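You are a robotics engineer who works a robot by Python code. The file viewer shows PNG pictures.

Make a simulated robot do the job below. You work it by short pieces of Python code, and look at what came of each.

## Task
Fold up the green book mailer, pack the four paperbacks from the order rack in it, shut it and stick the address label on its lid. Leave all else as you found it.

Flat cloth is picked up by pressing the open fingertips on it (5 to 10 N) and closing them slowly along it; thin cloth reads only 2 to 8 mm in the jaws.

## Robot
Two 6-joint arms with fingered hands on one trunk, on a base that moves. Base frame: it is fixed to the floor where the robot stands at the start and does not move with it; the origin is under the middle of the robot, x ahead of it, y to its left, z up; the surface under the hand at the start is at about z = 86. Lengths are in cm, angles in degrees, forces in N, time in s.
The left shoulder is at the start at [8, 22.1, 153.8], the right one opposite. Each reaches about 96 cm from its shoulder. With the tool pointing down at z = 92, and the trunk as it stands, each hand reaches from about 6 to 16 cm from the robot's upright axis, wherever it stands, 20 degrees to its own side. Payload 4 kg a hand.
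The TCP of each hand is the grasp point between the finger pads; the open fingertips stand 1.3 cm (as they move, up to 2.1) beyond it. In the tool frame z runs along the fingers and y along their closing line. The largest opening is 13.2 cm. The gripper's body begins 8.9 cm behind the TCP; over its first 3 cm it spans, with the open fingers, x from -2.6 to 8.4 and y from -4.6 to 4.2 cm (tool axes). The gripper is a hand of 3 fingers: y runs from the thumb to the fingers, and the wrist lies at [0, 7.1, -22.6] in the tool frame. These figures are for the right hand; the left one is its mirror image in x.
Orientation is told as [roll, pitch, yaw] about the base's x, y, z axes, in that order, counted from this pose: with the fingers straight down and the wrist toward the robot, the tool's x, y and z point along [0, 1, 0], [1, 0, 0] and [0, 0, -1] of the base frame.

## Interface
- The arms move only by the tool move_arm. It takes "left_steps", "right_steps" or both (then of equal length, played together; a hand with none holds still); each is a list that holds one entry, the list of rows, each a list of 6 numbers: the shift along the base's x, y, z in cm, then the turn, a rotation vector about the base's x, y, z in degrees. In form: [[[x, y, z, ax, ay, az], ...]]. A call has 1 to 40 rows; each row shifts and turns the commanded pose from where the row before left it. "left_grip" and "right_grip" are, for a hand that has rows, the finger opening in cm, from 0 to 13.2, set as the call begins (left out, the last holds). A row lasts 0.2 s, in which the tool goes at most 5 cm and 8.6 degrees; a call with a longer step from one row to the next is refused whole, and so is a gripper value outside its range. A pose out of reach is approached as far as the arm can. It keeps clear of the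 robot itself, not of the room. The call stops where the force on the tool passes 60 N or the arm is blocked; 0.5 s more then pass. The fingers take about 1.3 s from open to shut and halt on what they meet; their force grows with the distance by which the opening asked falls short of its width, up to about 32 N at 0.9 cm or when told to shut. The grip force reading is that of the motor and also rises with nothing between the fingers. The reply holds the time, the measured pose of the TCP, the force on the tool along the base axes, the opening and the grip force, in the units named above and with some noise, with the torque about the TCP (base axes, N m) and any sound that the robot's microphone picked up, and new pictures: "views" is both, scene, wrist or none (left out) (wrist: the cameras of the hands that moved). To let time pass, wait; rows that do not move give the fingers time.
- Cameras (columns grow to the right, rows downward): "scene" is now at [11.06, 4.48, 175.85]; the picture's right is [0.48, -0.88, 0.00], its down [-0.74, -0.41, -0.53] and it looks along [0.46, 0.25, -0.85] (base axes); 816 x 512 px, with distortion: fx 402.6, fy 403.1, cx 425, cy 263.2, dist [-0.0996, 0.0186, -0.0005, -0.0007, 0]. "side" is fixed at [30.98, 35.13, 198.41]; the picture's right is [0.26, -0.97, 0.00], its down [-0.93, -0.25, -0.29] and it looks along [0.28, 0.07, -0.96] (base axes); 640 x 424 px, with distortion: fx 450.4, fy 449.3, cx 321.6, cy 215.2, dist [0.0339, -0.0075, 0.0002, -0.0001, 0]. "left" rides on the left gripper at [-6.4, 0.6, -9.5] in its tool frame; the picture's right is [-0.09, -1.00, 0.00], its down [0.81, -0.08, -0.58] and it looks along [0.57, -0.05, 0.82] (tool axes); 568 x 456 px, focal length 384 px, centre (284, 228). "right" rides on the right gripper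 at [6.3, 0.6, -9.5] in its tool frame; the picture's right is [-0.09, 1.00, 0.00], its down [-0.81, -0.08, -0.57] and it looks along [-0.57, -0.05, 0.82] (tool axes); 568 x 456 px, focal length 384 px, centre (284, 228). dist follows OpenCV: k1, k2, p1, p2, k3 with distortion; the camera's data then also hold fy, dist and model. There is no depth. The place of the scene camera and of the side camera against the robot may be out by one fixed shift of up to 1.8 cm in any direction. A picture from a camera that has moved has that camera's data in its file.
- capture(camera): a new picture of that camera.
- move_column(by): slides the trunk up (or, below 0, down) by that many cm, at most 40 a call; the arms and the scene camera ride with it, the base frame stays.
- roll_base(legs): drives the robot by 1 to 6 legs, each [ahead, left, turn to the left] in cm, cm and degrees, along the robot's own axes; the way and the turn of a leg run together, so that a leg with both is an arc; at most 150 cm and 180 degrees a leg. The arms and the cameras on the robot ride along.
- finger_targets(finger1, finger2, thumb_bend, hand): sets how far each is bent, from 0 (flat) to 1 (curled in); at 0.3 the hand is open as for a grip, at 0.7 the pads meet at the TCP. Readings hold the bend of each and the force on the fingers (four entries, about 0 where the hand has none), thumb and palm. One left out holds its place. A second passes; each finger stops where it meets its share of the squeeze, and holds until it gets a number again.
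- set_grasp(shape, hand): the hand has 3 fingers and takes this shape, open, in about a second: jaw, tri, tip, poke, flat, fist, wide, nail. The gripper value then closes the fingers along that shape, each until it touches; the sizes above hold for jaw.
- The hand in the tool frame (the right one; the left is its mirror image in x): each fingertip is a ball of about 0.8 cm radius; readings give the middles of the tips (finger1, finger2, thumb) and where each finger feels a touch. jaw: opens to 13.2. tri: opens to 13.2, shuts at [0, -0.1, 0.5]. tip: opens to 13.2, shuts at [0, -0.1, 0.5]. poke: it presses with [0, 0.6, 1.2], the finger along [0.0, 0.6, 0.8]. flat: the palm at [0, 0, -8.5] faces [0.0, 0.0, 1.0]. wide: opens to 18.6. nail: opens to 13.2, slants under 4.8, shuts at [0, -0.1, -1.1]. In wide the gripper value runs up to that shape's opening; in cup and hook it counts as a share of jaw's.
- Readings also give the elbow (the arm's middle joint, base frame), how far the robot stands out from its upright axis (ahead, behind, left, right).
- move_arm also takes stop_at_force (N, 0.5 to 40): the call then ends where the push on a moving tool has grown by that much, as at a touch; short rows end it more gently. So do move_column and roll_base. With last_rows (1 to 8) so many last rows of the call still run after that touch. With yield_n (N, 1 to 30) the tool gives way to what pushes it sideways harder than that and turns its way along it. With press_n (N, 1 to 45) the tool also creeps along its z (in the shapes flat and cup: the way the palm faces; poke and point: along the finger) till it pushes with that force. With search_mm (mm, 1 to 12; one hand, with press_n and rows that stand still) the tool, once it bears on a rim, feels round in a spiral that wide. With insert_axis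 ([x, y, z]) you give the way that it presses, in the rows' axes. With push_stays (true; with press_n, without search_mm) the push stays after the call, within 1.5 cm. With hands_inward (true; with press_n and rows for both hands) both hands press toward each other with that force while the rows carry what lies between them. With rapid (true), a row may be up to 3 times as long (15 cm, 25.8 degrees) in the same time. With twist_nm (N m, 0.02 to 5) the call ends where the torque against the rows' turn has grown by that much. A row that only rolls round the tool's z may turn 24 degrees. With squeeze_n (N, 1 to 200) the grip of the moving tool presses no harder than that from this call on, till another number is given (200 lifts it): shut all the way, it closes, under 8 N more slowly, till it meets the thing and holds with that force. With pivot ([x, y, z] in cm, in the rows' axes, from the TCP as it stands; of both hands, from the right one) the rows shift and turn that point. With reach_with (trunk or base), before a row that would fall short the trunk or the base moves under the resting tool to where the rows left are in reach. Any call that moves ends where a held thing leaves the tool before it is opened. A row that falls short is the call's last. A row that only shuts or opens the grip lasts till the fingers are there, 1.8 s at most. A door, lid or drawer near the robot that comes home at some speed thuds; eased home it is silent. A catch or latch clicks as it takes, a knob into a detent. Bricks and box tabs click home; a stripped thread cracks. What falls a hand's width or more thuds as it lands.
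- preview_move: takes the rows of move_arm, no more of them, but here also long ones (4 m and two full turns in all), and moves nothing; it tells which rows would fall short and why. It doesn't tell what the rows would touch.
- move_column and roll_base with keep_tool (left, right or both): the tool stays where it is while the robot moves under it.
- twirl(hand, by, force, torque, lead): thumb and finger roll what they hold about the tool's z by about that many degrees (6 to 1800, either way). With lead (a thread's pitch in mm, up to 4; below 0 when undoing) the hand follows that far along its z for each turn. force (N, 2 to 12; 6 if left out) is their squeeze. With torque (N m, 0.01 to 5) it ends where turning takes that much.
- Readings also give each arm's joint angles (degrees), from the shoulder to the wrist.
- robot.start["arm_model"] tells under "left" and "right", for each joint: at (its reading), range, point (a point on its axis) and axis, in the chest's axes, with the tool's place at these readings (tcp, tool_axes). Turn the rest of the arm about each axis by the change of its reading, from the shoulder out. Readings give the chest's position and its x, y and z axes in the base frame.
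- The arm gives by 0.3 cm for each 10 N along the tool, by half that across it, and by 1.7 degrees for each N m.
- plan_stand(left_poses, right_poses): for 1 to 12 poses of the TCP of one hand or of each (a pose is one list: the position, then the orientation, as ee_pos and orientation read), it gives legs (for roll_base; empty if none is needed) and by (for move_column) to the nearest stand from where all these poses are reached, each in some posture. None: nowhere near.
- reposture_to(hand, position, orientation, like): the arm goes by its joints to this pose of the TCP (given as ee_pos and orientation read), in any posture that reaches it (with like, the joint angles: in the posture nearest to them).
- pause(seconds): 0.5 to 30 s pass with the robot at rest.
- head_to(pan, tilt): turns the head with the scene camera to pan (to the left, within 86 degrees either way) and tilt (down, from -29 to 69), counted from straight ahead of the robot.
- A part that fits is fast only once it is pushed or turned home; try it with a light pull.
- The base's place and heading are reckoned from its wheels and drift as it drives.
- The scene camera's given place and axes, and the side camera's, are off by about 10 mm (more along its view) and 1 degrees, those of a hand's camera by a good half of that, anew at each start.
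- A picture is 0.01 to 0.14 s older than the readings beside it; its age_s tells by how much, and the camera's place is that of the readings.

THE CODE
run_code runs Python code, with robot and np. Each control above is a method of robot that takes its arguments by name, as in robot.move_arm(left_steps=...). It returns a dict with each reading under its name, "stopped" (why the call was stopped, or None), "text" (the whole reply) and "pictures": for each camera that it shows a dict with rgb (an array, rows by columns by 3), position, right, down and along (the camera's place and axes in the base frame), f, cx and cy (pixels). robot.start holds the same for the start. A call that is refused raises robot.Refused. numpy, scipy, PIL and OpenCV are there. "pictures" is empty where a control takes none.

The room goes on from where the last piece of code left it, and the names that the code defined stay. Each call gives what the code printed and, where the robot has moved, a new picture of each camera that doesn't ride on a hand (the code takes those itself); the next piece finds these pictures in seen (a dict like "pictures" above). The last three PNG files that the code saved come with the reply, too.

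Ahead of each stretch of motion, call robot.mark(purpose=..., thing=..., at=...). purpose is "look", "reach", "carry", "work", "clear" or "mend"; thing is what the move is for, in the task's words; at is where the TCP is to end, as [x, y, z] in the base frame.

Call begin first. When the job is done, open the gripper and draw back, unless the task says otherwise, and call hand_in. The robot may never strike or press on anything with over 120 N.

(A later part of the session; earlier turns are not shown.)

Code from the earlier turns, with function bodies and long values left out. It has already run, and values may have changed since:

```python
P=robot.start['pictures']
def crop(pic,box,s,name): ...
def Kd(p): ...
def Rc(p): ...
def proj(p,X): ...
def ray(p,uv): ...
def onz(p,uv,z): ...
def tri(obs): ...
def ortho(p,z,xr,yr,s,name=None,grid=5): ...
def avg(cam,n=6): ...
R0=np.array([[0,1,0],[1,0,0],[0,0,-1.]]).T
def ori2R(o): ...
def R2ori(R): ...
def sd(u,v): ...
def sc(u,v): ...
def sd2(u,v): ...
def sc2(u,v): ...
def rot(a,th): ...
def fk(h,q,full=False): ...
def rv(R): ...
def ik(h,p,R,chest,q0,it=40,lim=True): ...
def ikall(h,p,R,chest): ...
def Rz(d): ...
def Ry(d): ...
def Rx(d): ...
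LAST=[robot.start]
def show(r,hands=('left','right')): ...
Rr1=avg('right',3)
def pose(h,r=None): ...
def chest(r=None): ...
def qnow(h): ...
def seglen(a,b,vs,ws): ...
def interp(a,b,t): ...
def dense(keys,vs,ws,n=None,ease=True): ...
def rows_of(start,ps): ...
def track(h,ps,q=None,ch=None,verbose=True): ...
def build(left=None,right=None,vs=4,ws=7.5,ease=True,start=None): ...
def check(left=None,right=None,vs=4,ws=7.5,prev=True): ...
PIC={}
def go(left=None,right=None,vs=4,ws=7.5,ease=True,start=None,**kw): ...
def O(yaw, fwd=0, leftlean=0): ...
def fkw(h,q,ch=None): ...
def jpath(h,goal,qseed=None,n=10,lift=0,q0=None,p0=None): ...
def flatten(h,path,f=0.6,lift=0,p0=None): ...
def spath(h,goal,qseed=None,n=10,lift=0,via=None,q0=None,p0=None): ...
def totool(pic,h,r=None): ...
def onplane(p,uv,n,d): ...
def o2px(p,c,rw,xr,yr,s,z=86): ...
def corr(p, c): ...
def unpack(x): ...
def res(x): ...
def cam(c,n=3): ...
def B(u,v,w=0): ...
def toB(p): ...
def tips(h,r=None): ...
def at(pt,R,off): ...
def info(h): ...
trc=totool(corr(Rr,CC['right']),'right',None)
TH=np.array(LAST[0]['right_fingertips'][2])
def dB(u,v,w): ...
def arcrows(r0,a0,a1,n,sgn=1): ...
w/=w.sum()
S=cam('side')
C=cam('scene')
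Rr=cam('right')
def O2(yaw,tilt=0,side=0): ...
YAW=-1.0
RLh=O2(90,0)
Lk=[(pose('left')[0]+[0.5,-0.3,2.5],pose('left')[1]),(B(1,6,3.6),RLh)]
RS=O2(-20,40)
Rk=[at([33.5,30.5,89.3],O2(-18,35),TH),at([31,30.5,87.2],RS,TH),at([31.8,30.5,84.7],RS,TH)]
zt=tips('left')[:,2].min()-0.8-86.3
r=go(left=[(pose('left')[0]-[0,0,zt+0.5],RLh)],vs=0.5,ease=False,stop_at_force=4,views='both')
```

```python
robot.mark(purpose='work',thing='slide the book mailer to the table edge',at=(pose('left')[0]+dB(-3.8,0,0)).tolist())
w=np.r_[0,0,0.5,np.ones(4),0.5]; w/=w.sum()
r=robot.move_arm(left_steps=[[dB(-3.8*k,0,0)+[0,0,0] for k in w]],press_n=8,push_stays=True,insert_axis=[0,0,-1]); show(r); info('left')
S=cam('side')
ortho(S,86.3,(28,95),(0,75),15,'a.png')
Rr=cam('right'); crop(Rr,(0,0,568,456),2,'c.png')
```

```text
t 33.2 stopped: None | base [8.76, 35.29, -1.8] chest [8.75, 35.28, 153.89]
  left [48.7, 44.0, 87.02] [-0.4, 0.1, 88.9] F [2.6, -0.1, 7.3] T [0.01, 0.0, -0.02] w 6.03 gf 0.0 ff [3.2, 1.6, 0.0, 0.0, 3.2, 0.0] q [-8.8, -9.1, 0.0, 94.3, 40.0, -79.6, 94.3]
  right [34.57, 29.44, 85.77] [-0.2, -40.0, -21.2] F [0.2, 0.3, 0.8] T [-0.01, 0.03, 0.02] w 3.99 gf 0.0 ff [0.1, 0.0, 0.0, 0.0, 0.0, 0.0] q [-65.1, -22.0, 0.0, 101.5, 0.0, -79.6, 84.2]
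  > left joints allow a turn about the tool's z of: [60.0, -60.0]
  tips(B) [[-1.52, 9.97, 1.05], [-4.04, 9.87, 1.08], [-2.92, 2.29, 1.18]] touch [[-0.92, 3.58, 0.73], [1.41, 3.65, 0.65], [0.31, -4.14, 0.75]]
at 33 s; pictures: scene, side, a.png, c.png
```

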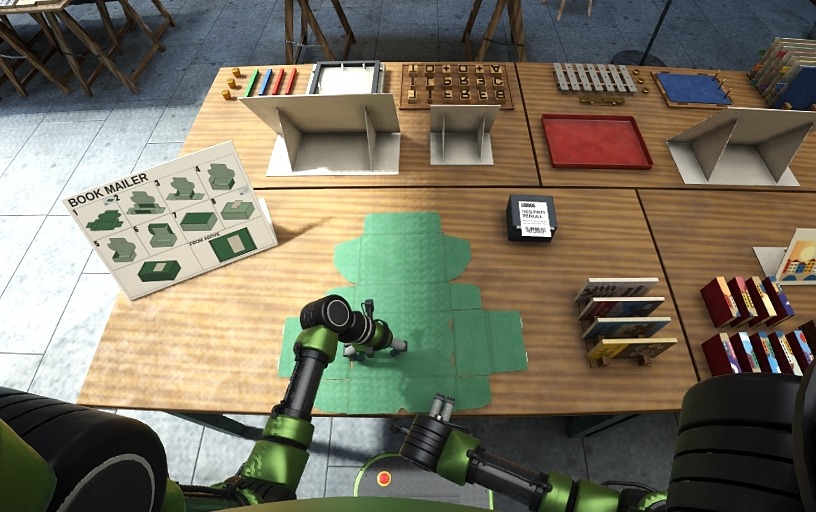

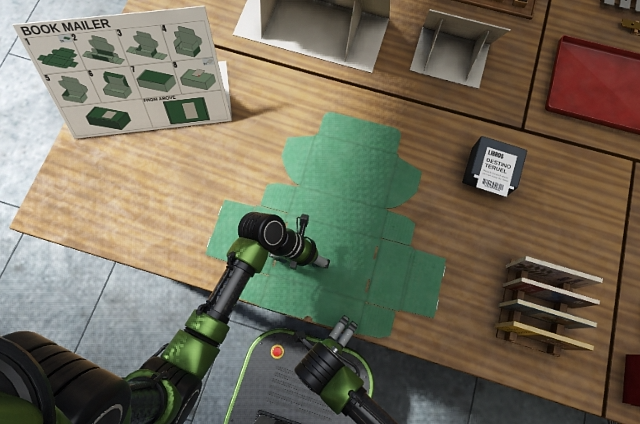

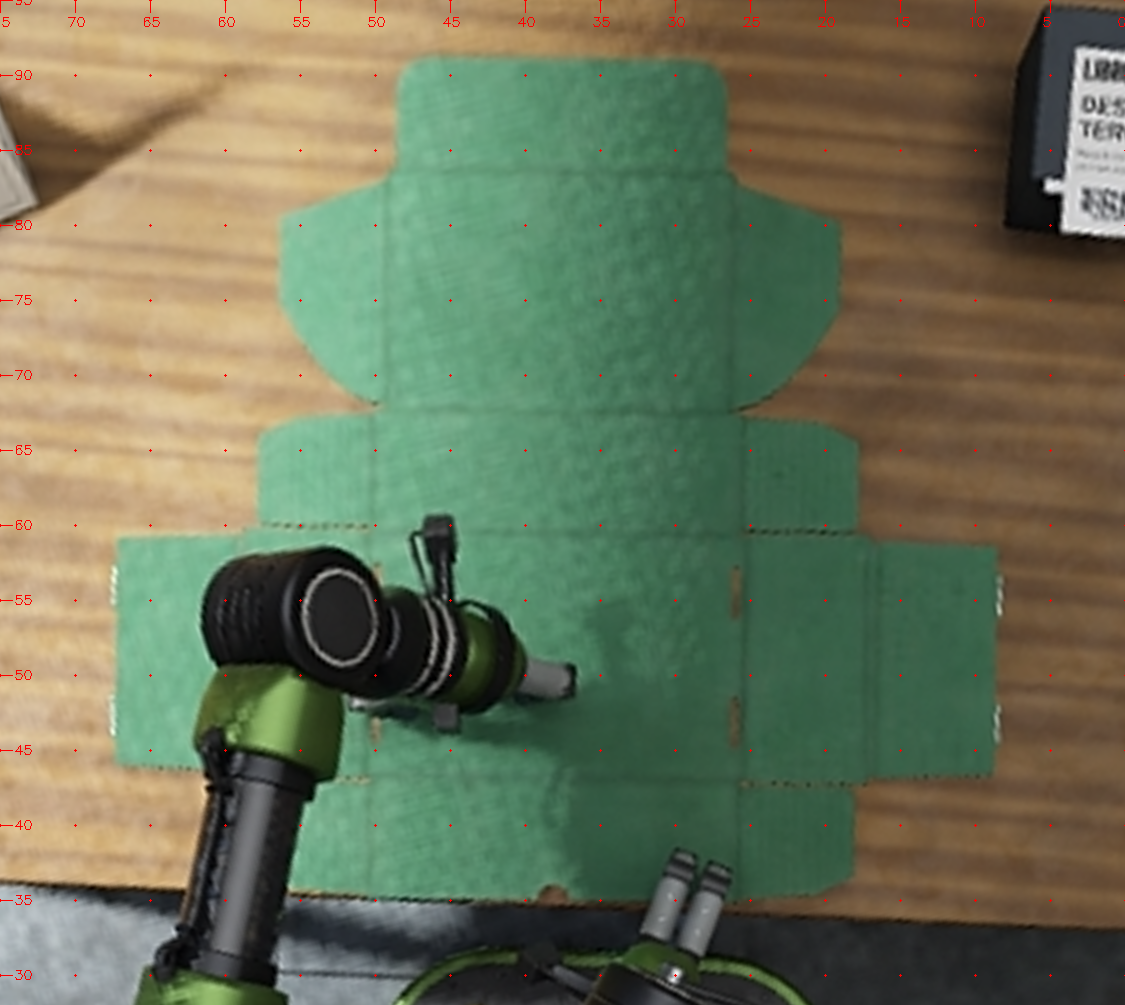

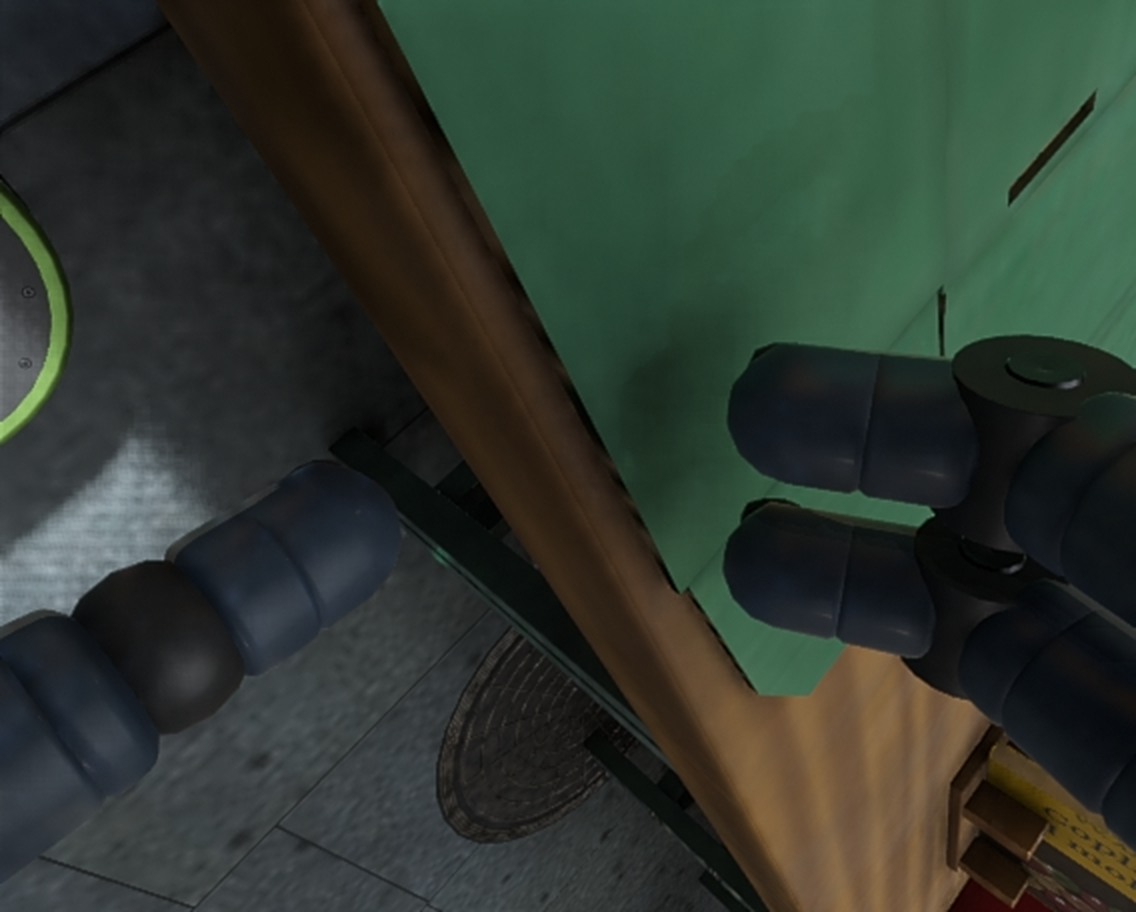

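```python
robot.mark(purpose='mend',thing='base of the book mailer: regrip with the pads',at=B(1,6,2).tolist())
r=go(left=[(B(0,6,4),RLh)],vs=2.5)
r=robot.set_grasp(shape='jaw',hand='left'); LAST[0]=r
r=go(left=[(B(1,6,3.0),RLh)],vs=0.35,ease=False,left_grip=6.0); print(r['left_fingertips']); info('left')
zt=tips('left')[:,2].min()-0.8-86.35
r=go(left=[(pose('left')[0]-[0,0,zt+0.4],RLh)],vs=0.4,ease=False,stop_at_force=4); info('left')
robot.mark(purpose='work',thing='slide the book mailer to the table edge',at=(pose('left')[0]+dB(-3.8,0,0)).tolist())
w=np.r_[0,0,0.5,np.ones(4),0.5]; w/=w.sum()
r=robot.move_arm(left_steps=[[dB(-3.8*k,0,0)+[0,0,0] for k in w]],press_n=8,push_stays=True,insert_axis=[0,0,-1]); show(r); info('left')
S=cam('side')
ortho(S,86.3,(28,95),(0,75),15,'a.png')
Rr=cam('right'); crop(Rr,(0,0,568,456),2,'c.png')
```

```text
t 34.2 stopped: None | base [8.76, 35.29, -1.8] chest [8.93, 35.35, 153.8]
  left [51.28, 43.61, 89.79] [0.5, -0.1, 89.0] F [-0.2, -0.3, 0.2] T [-0.03, 0.05, -0.01] w 6.05 gf 0.0 ff [0.0, 0.1, 0.0, 0.0, 0.0, 0.0] q [-8.3, -5.4, 0.0, 95.6, 39.6, -84.4, 97.6]
  > left joints allow a turn about the tool's z of: [50.0, -60.0]
t 36.7 stopped: None | base [8.76, 35.29, -1.8] chest [8.9, 35.36, 153.8]
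  left [52.69, 43.69, 89.47] [0.0, -0.1, 88.9] F [-0.1, -0.2, -0.2] T [-0.01, 0.04, -0.02] w 5.76 gf 0.1 ff [0.0, 0.0, 0.0, 0.0, 0.1, 0.0] q [-8.0, -3.5, 0.0, 93.0, 39.6, -83.6, 96.6]
  > left joints allow a turn about the tool's z of: [50.0, -60.0]
[[-1.27, 3.68, 0.53], [1.16, 3.63, 0.44], [-0.02, -3.75, 0.44]]
  tips(B) [[2.44, 9.61, 2.65], [0.01, 9.56, 2.74], [1.18, 2.18, 2.72]] touch None
t 38.5 stopped: stopped in row 6 (left hand): the force on the tool changed by as much as was asked; the commanded pose now lies on the row's line, as far along as the tool got | base [8.76, 35.29, -1.8] chest [8.98, 35.37, 153.79]
  left [52.8, 43.62, 87.76] [0.1, -0.1, 88.9] F [-0.4, -0.9, 0.5] T [0.03, 0.01, -0.01] w 6.0 gf 0.1 ff [0.0, 0.3, 0.1, 0.0, 0.0, 0.0] q [-8.0, -3.2, 0.0, 89.9, 39.8, -81.6, 94.9]
  > left joints allow a turn about the tool's z of: [60.0, -60.0]
  > stopped in row 6 (left hand): the force on the tool changed by as much as was asked; the commanded pose now lies on the row's line, as far along as the tool got
  tips(B) [[2.47, 9.66, 1.03], [0.07, 9.65, 0.92], [1.23, 1.93, 1.03]] touch None
t 40.7 stopped: None | base [8.76, 35.29, -1.8] chest [8.94, 35.24, 153.83]
  left [49.15, 43.74, 87.72] [-0.2, -0.2, 88.8] F [3.1, 0.2, 7.3] T [0.28, -0.03, -0.11] w 5.98 gf 0.0 ff [3.6, 4.0, 0.0, 0.1, 0.1, 0.0] q [-9.1, -8.7, 0.0, 95.3, 39.7, -80.6, 95.4]
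  right [34.59, 29.44, 85.76] [-0.2, -39.8, -21.3] F [-0.2, 0.3, -0.2] T [0.0, -0.01, -0.02] w 3.99 gf 0.0 ff [0.0, 0.0, 0.0, 0.1, 0.0, 0.1] q [-65.1, -22.0, 0.0, 101.5, 0.0, -79.7, 84.2]
  > left joints allow a turn about the tool's z of: [60.0, -60.0]
  tips(B) [[-1.23, 9.72, 0.84], [-3.57, 9.71, 0.88], [-2.43, 1.99, 0.99]] touch [[-0.96, 3.89, 1.47], [1.28, 3.95, 1.56], None]
at 41 s; pictures: scene, side, a.png, c.png
```

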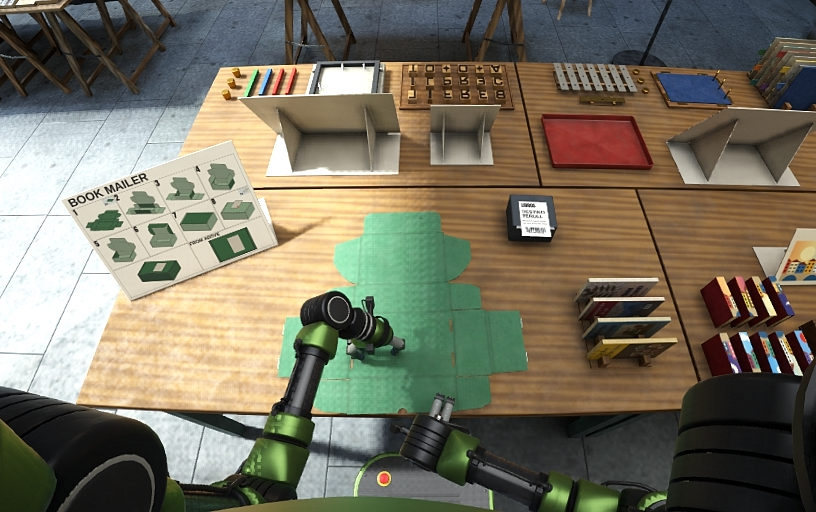

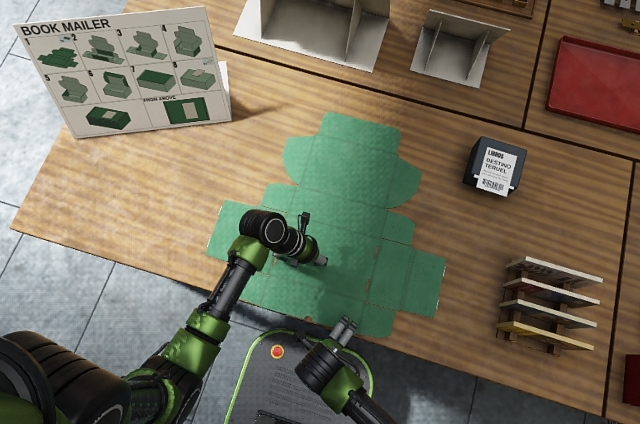

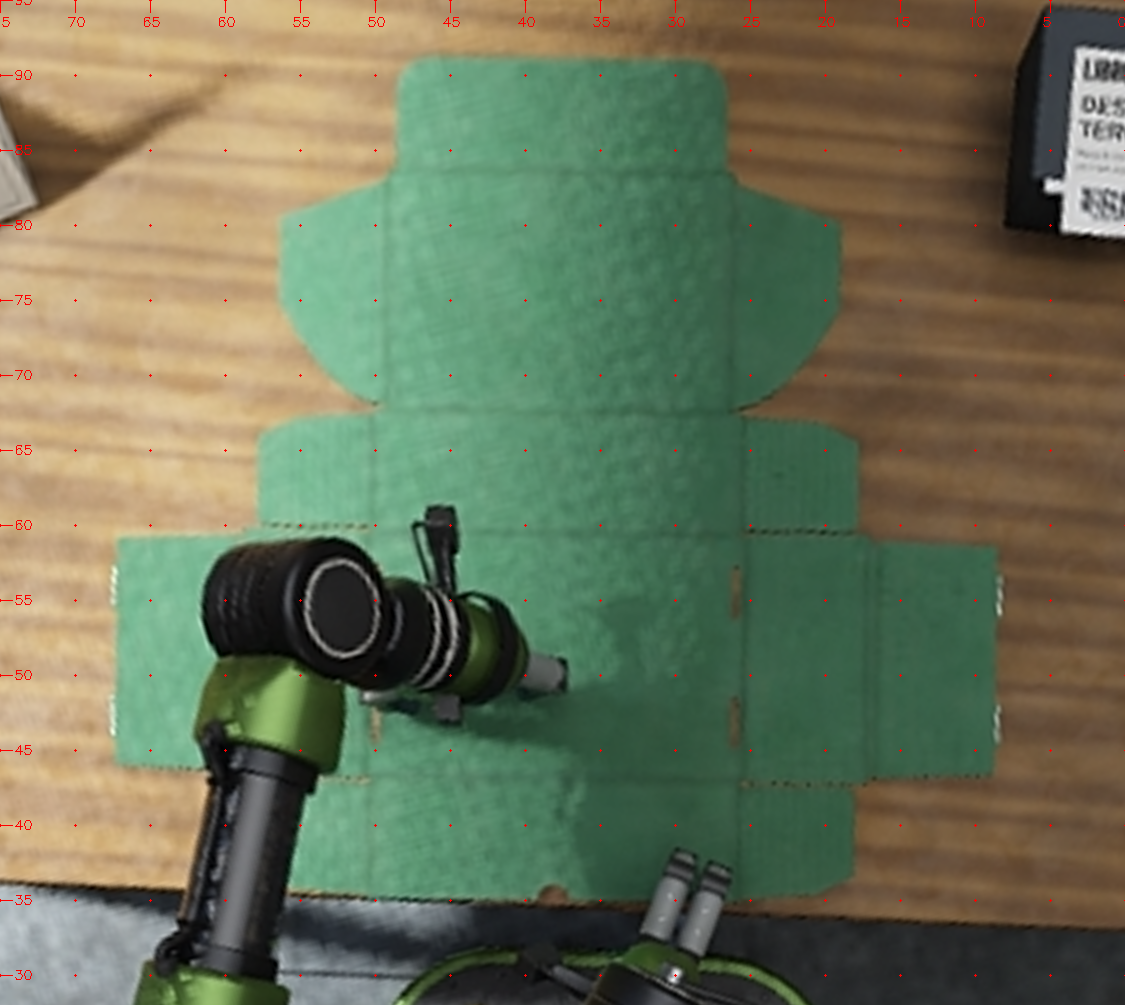

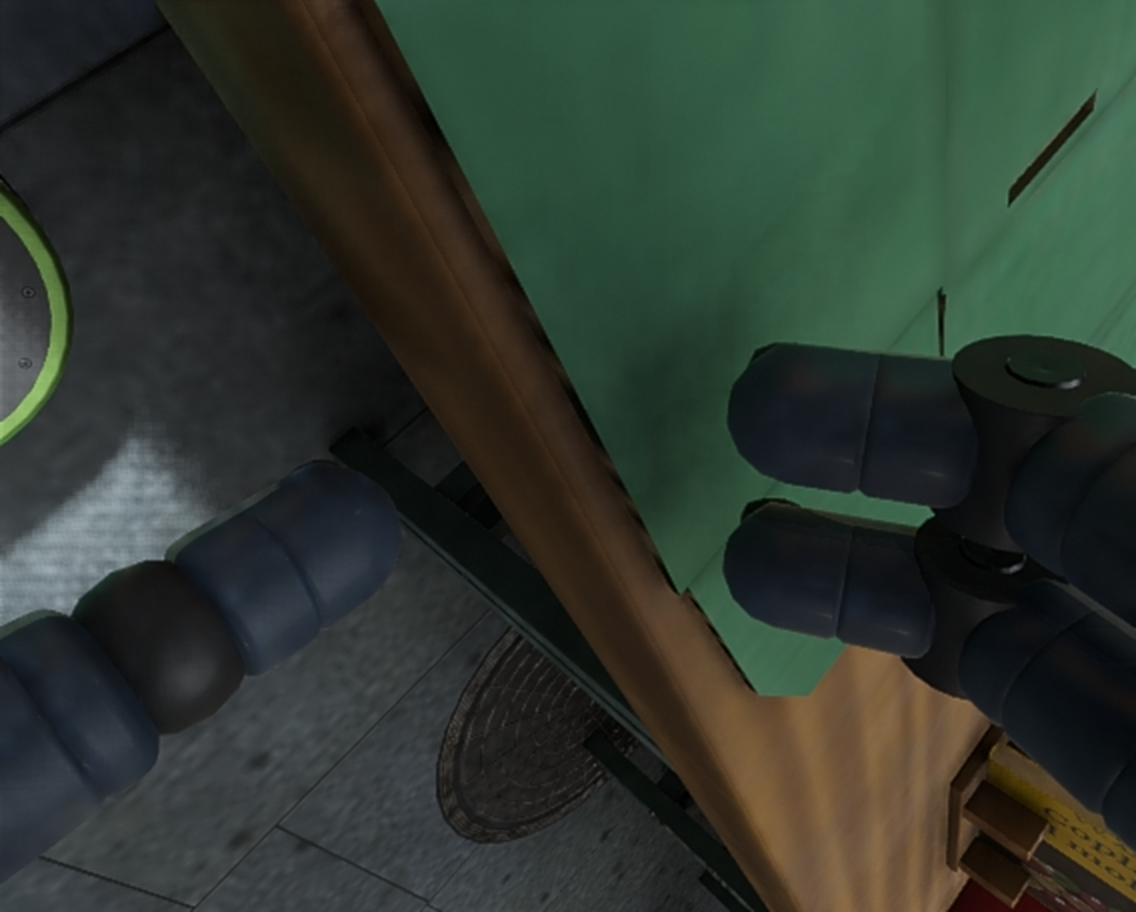

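```python
a=np.hstack([Rr1['rgb'][110:456,0:120],Rr1['rgb'][110:456,470:568],P['left']['rgb'][110:456,0:120],P['left']['rgb'][110:456,470:568]])
a=np.clip(a.astype(float)*1.8,0,255).astype(np.uint8); crop(a,(0,0,a.shape[1],a.shape[0]),3,'a.png')
Ll=cam('left'); crop(Ll,(0,0,568,456),2,'b.png')
print(proj(trc,[[0.03,-7.57,0.35],[1.2,7.39,0.55],[-1.2,7.35,0.55]]))
for ang in (-20,0,20): 
    d=np.array([0,-np.sin(np.radians(ang)),np.cos(np.radians(ang))]); print(ang,proj(trc,[np.array([0,-7.57,0.35])-2.4*d]))
```

```text
[[ 26.95 243.97]
 [559.77 159.5 ]
 [532.63 233.28]]
-20 [[-53.52 303.23]]
0 [[-25.54 305.22]]
20 [[ 10.33 298.49]]
at 41 s; pictures: a.png, b.png
```

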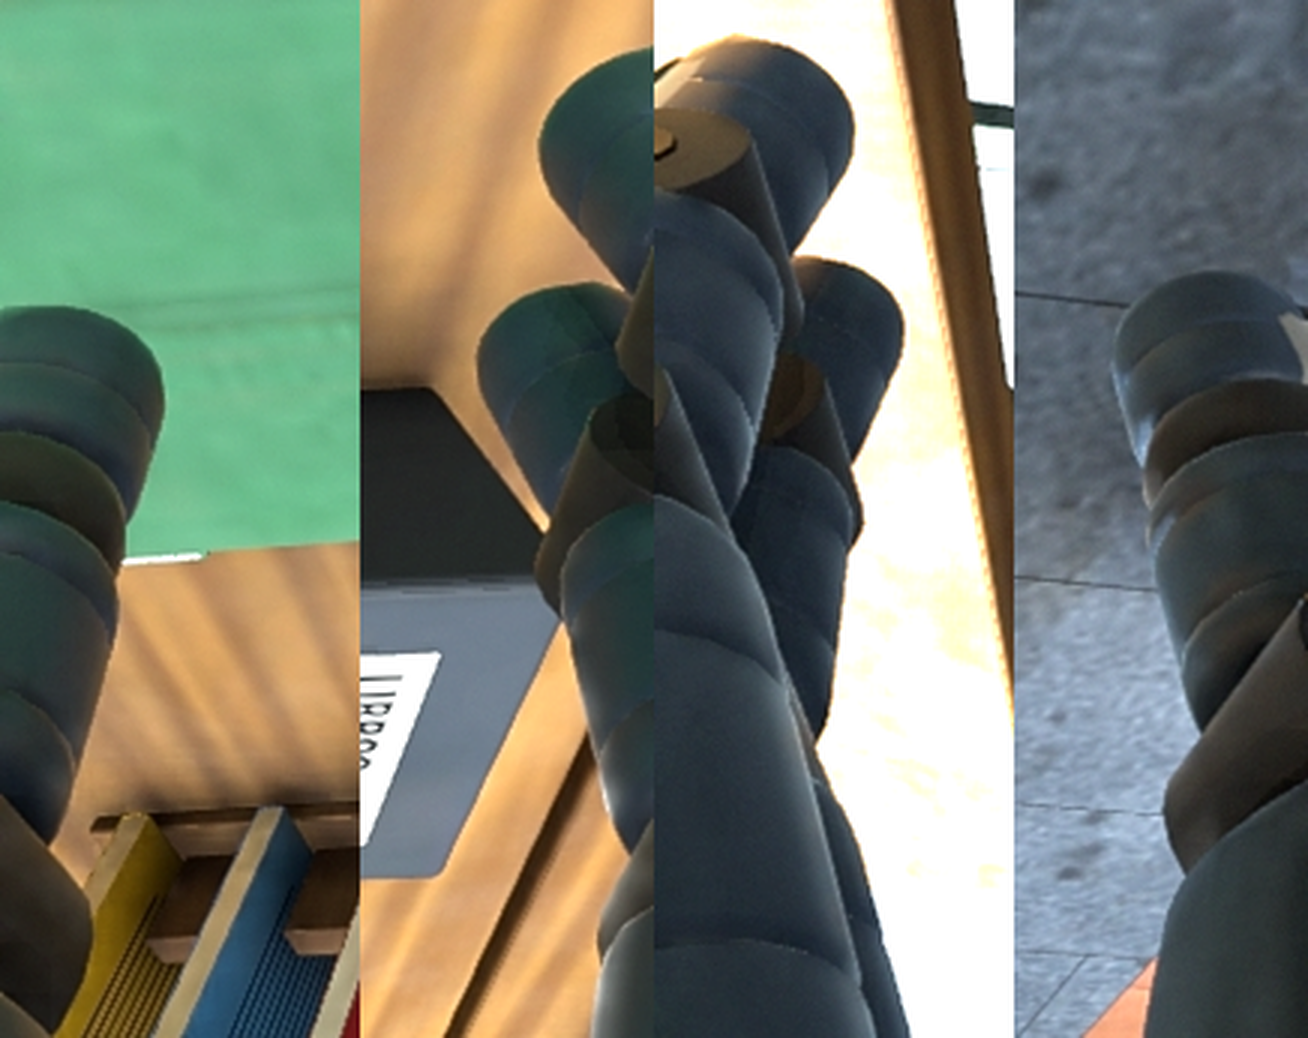

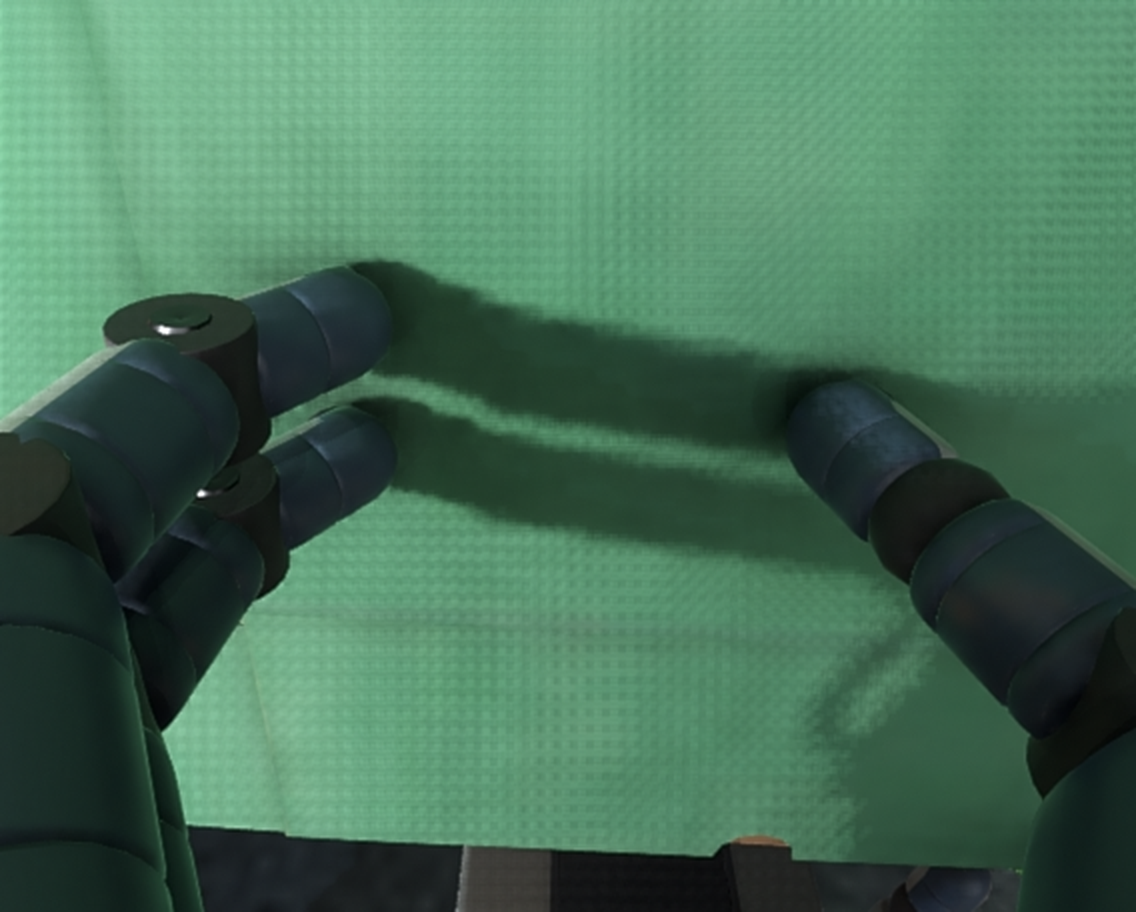

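```python
robot.mark(purpose='mend',thing='base of the book mailer: regrip with the pads',at=B(1.5,9.3,1.4).tolist())
p=pose('left')[0]
r=go(left=[(p+[0.3,0.3,1.8],RLh),(B(1.0,8.5,3.2),RLh),(B(1.5,9.3,2.6),RLh)],vs=1.2,left_grip=13.2)
r=go(left=[(B(1.5,9.3,0.8),RLh)],vs=0.4,ease=False,stop_at_force=4); info('left')
robot.mark(purpose='work',thing='slide the book mailer to the table edge',at=(pose('left')[0]+dB(-3.8,0,0)).tolist())
w=np.r_[0,0,0.5,np.ones(4),0.5]; w/=w.sum()
r=robot.move_arm(left_steps=[[dB(-3.8*k,0,0)+[0,0,0] for k in w]],press_n=9,push_stays=True,insert_axis=[0,0,-1]); show(r); info('left'); print(r['left_fingertips'])
S=cam('side')
ortho(S,86.3,(28,95),(0,75),15,'a.png')
Rr=cam('right'); crop(Rr,(0,0,568,456),2,'c.png')
```

```text
t 42.7 stopped: None | base [8.76, 35.29, -1.8] chest [8.98, 35.27, 153.83]
  left [52.69, 47.05, 88.58] [0.3, 0.2, 89.2] F [-0.1, 0.1, -0.3] T [0.01, 0.0, -0.01] w 13.15 gf 0.1 ff [0.1, 0.0, 0.0, 0.0, 0.0, 0.1] q [-2.4, -3.8, 0.0, 91.9, 40.2, -86.2, 91.8]
  > left joints allow a turn about the tool's z of: [50.0, -70.0]
t 44.2 stopped: stopped in row 4 (left hand): the force on the tool changed by as much as was asked; the commanded pose now lies on the row's line, as far along as the tool got | base [8.76, 35.29, -1.8] chest [8.94, 35.22, 153.84]
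  left [53.09, 47.18, 87.38] [0.0, 0.0, 89.3] F [-0.7, 0.7, 1.3] T [0.04, 0.0, 0.05] w 13.09 gf 0.1 ff [0.6, 0.4, 0.0, 0.1, 0.5, 0.1] q [-2.5, -3.2, 0.0, 89.5, 40.1, -84.6, 90.8]
  > left joints allow a turn about the tool's z of: [50.0, -70.0]
  > stopped in row 4 (left hand): the force on the tool changed by as much as was asked; the commanded pose now lies on the row's line, as far along as the tool got
  tips(B) [[2.67, 16.85, 0.64], [0.24, 16.79, 0.62], [1.59, 1.94, 0.73]] touch [[-1.25, 7.47, 1.18], None, [-0.05, -7.44, 1.22]]
t 46.4 stopped: None | base [8.76, 35.29, -1.8] chest [8.89, 35.27, 153.79]
  left [49.64, 47.17, 87.52] [-0.4, 0.0, 89.3] F [3.5, -0.6, 6.8] T [0.07, -0.02, -0.08] w 13.18 gf 0.0 ff [2.2, 2.6, 0.1, 0.0, 3.2, 0.0] q [-3.0, -8.7, 0.0, 94.8, 40.0, -83.8, 90.7]
  right [34.58, 29.44, 85.76] [-0.2, -39.8, -21.3] F [0.2, -0.8, 0.4] T [0.06, 0.0, -0.01] w 3.99 gf 0.0 ff [0.0, 0.0, 0.0, 0.0, 0.0, 0.1] q [-65.1, -22.0, 0.0, 101.5, 0.0, -79.6, 84.2]
  > left joints allow a turn about the tool's z of: [60.0, -70.0]
  tips(B) [[-0.78, 16.78, 0.79], [-3.21, 16.72, 0.75], [-1.85, 1.87, 0.87]] touch [[-1.11, 7.49, 1.25], [1.24, 7.39, 1.09], [0.0, -7.52, 1.11]]
[[-1.2, 7.42, 0.44], [1.23, 7.37, 0.46], [-0.05, -7.49, 0.35]]
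at 46 s; pictures: scene, side, a.png, c.png
```

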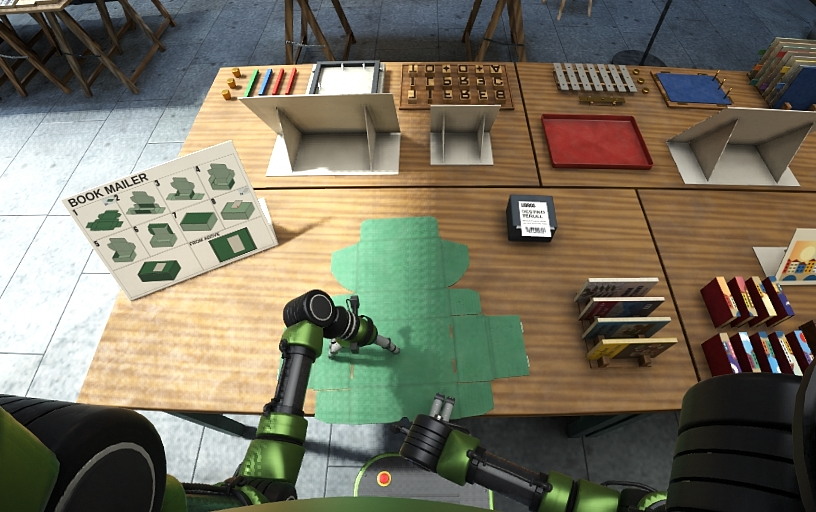

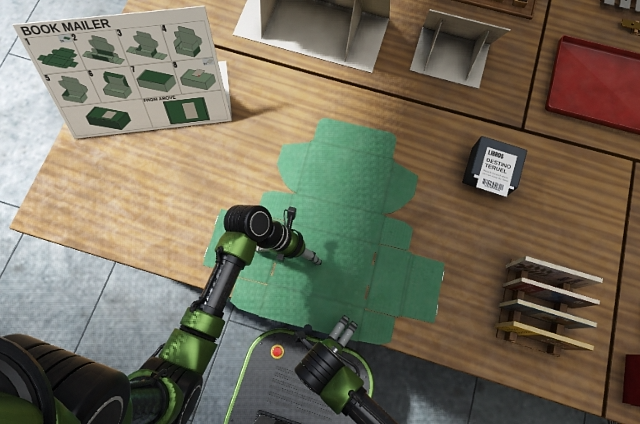

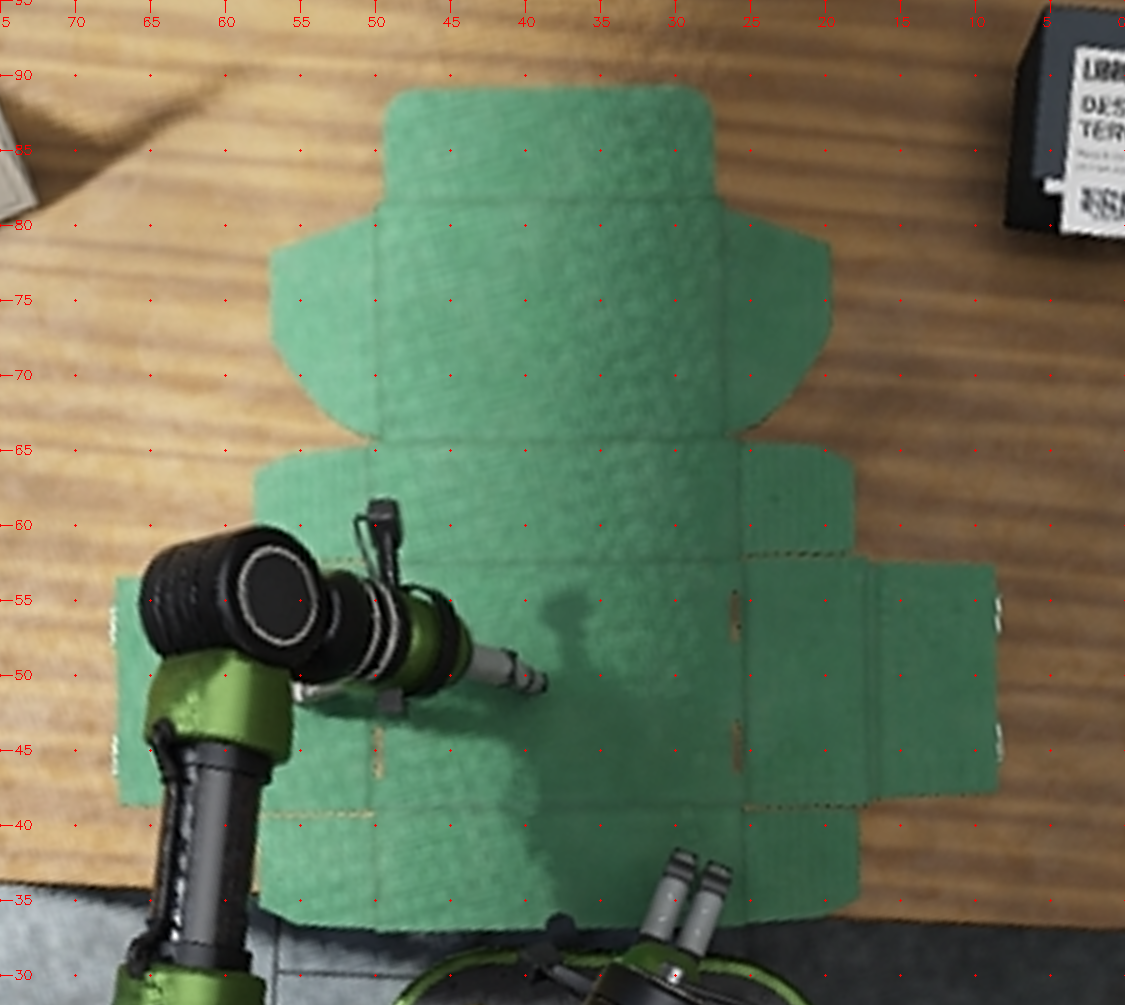

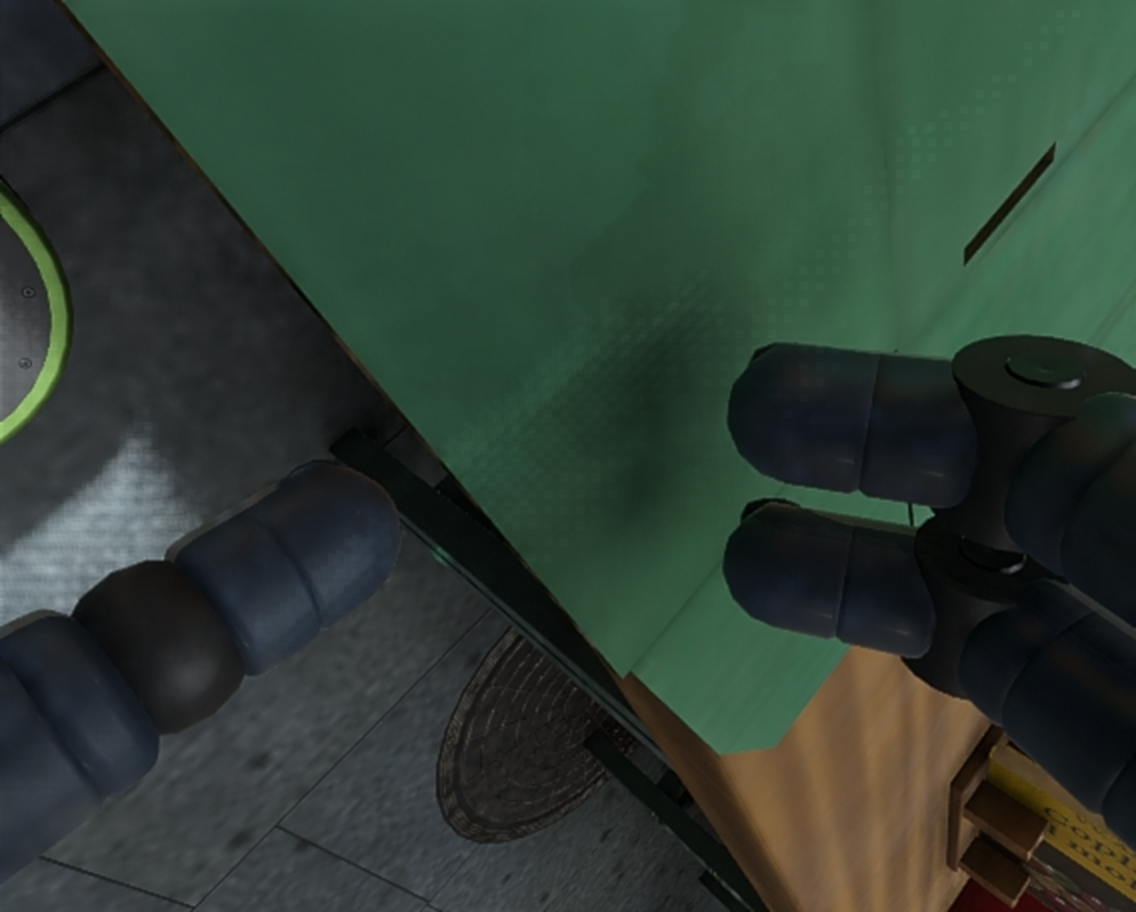

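```python
robot.mark(purpose='work',thing='slide the book mailer to the table edge',at=(pose('left')[0]+dB(-2.6,0,0)).tolist())
w=np.r_[0.5,np.ones(3),0.5]; w/=w.sum()
r=robot.move_arm(left_steps=[[dB(-2.6*k,0,0)+[0,0,0] for k in w]],press_n=11,push_stays=True,insert_axis=[0,0,-1]); show(r); info('left')
S=cam('side')
ortho(S,86.3,(28,95),(0,75),15,'a.png')
Rr=cam('right'); crop(Rr,(0,0,568,456),2,'c.png');ortho(Rr,86.3,(28,50),(15,40),40,'b.png',grid=1)
```

```text
t 48.0 stopped: None | base [8.76, 35.29, -1.8] chest [8.9, 35.27, 153.8]
  left [46.93, 47.1, 87.45] [-0.5, 0.0, 89.3] F [4.9, 0.0, 11.7] T [0.11, -0.04, -0.02] w 13.19 gf 0.1 ff [3.0, 3.9, 0.0, 0.1, 5.5, 0.0] q [-3.3, -12.5, 0.0, 98.2, 40.1, -83.2, 90.7]
  right [34.58, 29.44, 85.76] [-0.2, -39.8, -21.3] F [-0.1, 0.2, -1.0] T [-0.01, 0.0, 0.0] w 3.99 gf 0.0 ff [0.1, 0.0, 0.1, 0.1, 0.1, 0.0] q [-65.1, -22.0, 0.0, 101.5, 0.0, -79.6, 84.2]
  > left joints allow a turn about the tool's z of: [60.0, -60.0]
  tips(B) [[-3.49, 16.67, 0.72], [-5.92, 16.6, 0.68], [-4.56, 1.75, 0.8]] touch [[-1.1, 7.4, 1.15], [1.24, 7.46, 1.11], [-0.01, -7.5, 1.14]]
at 48 s; pictures: scene, side, a.png, c.png, b.png
```

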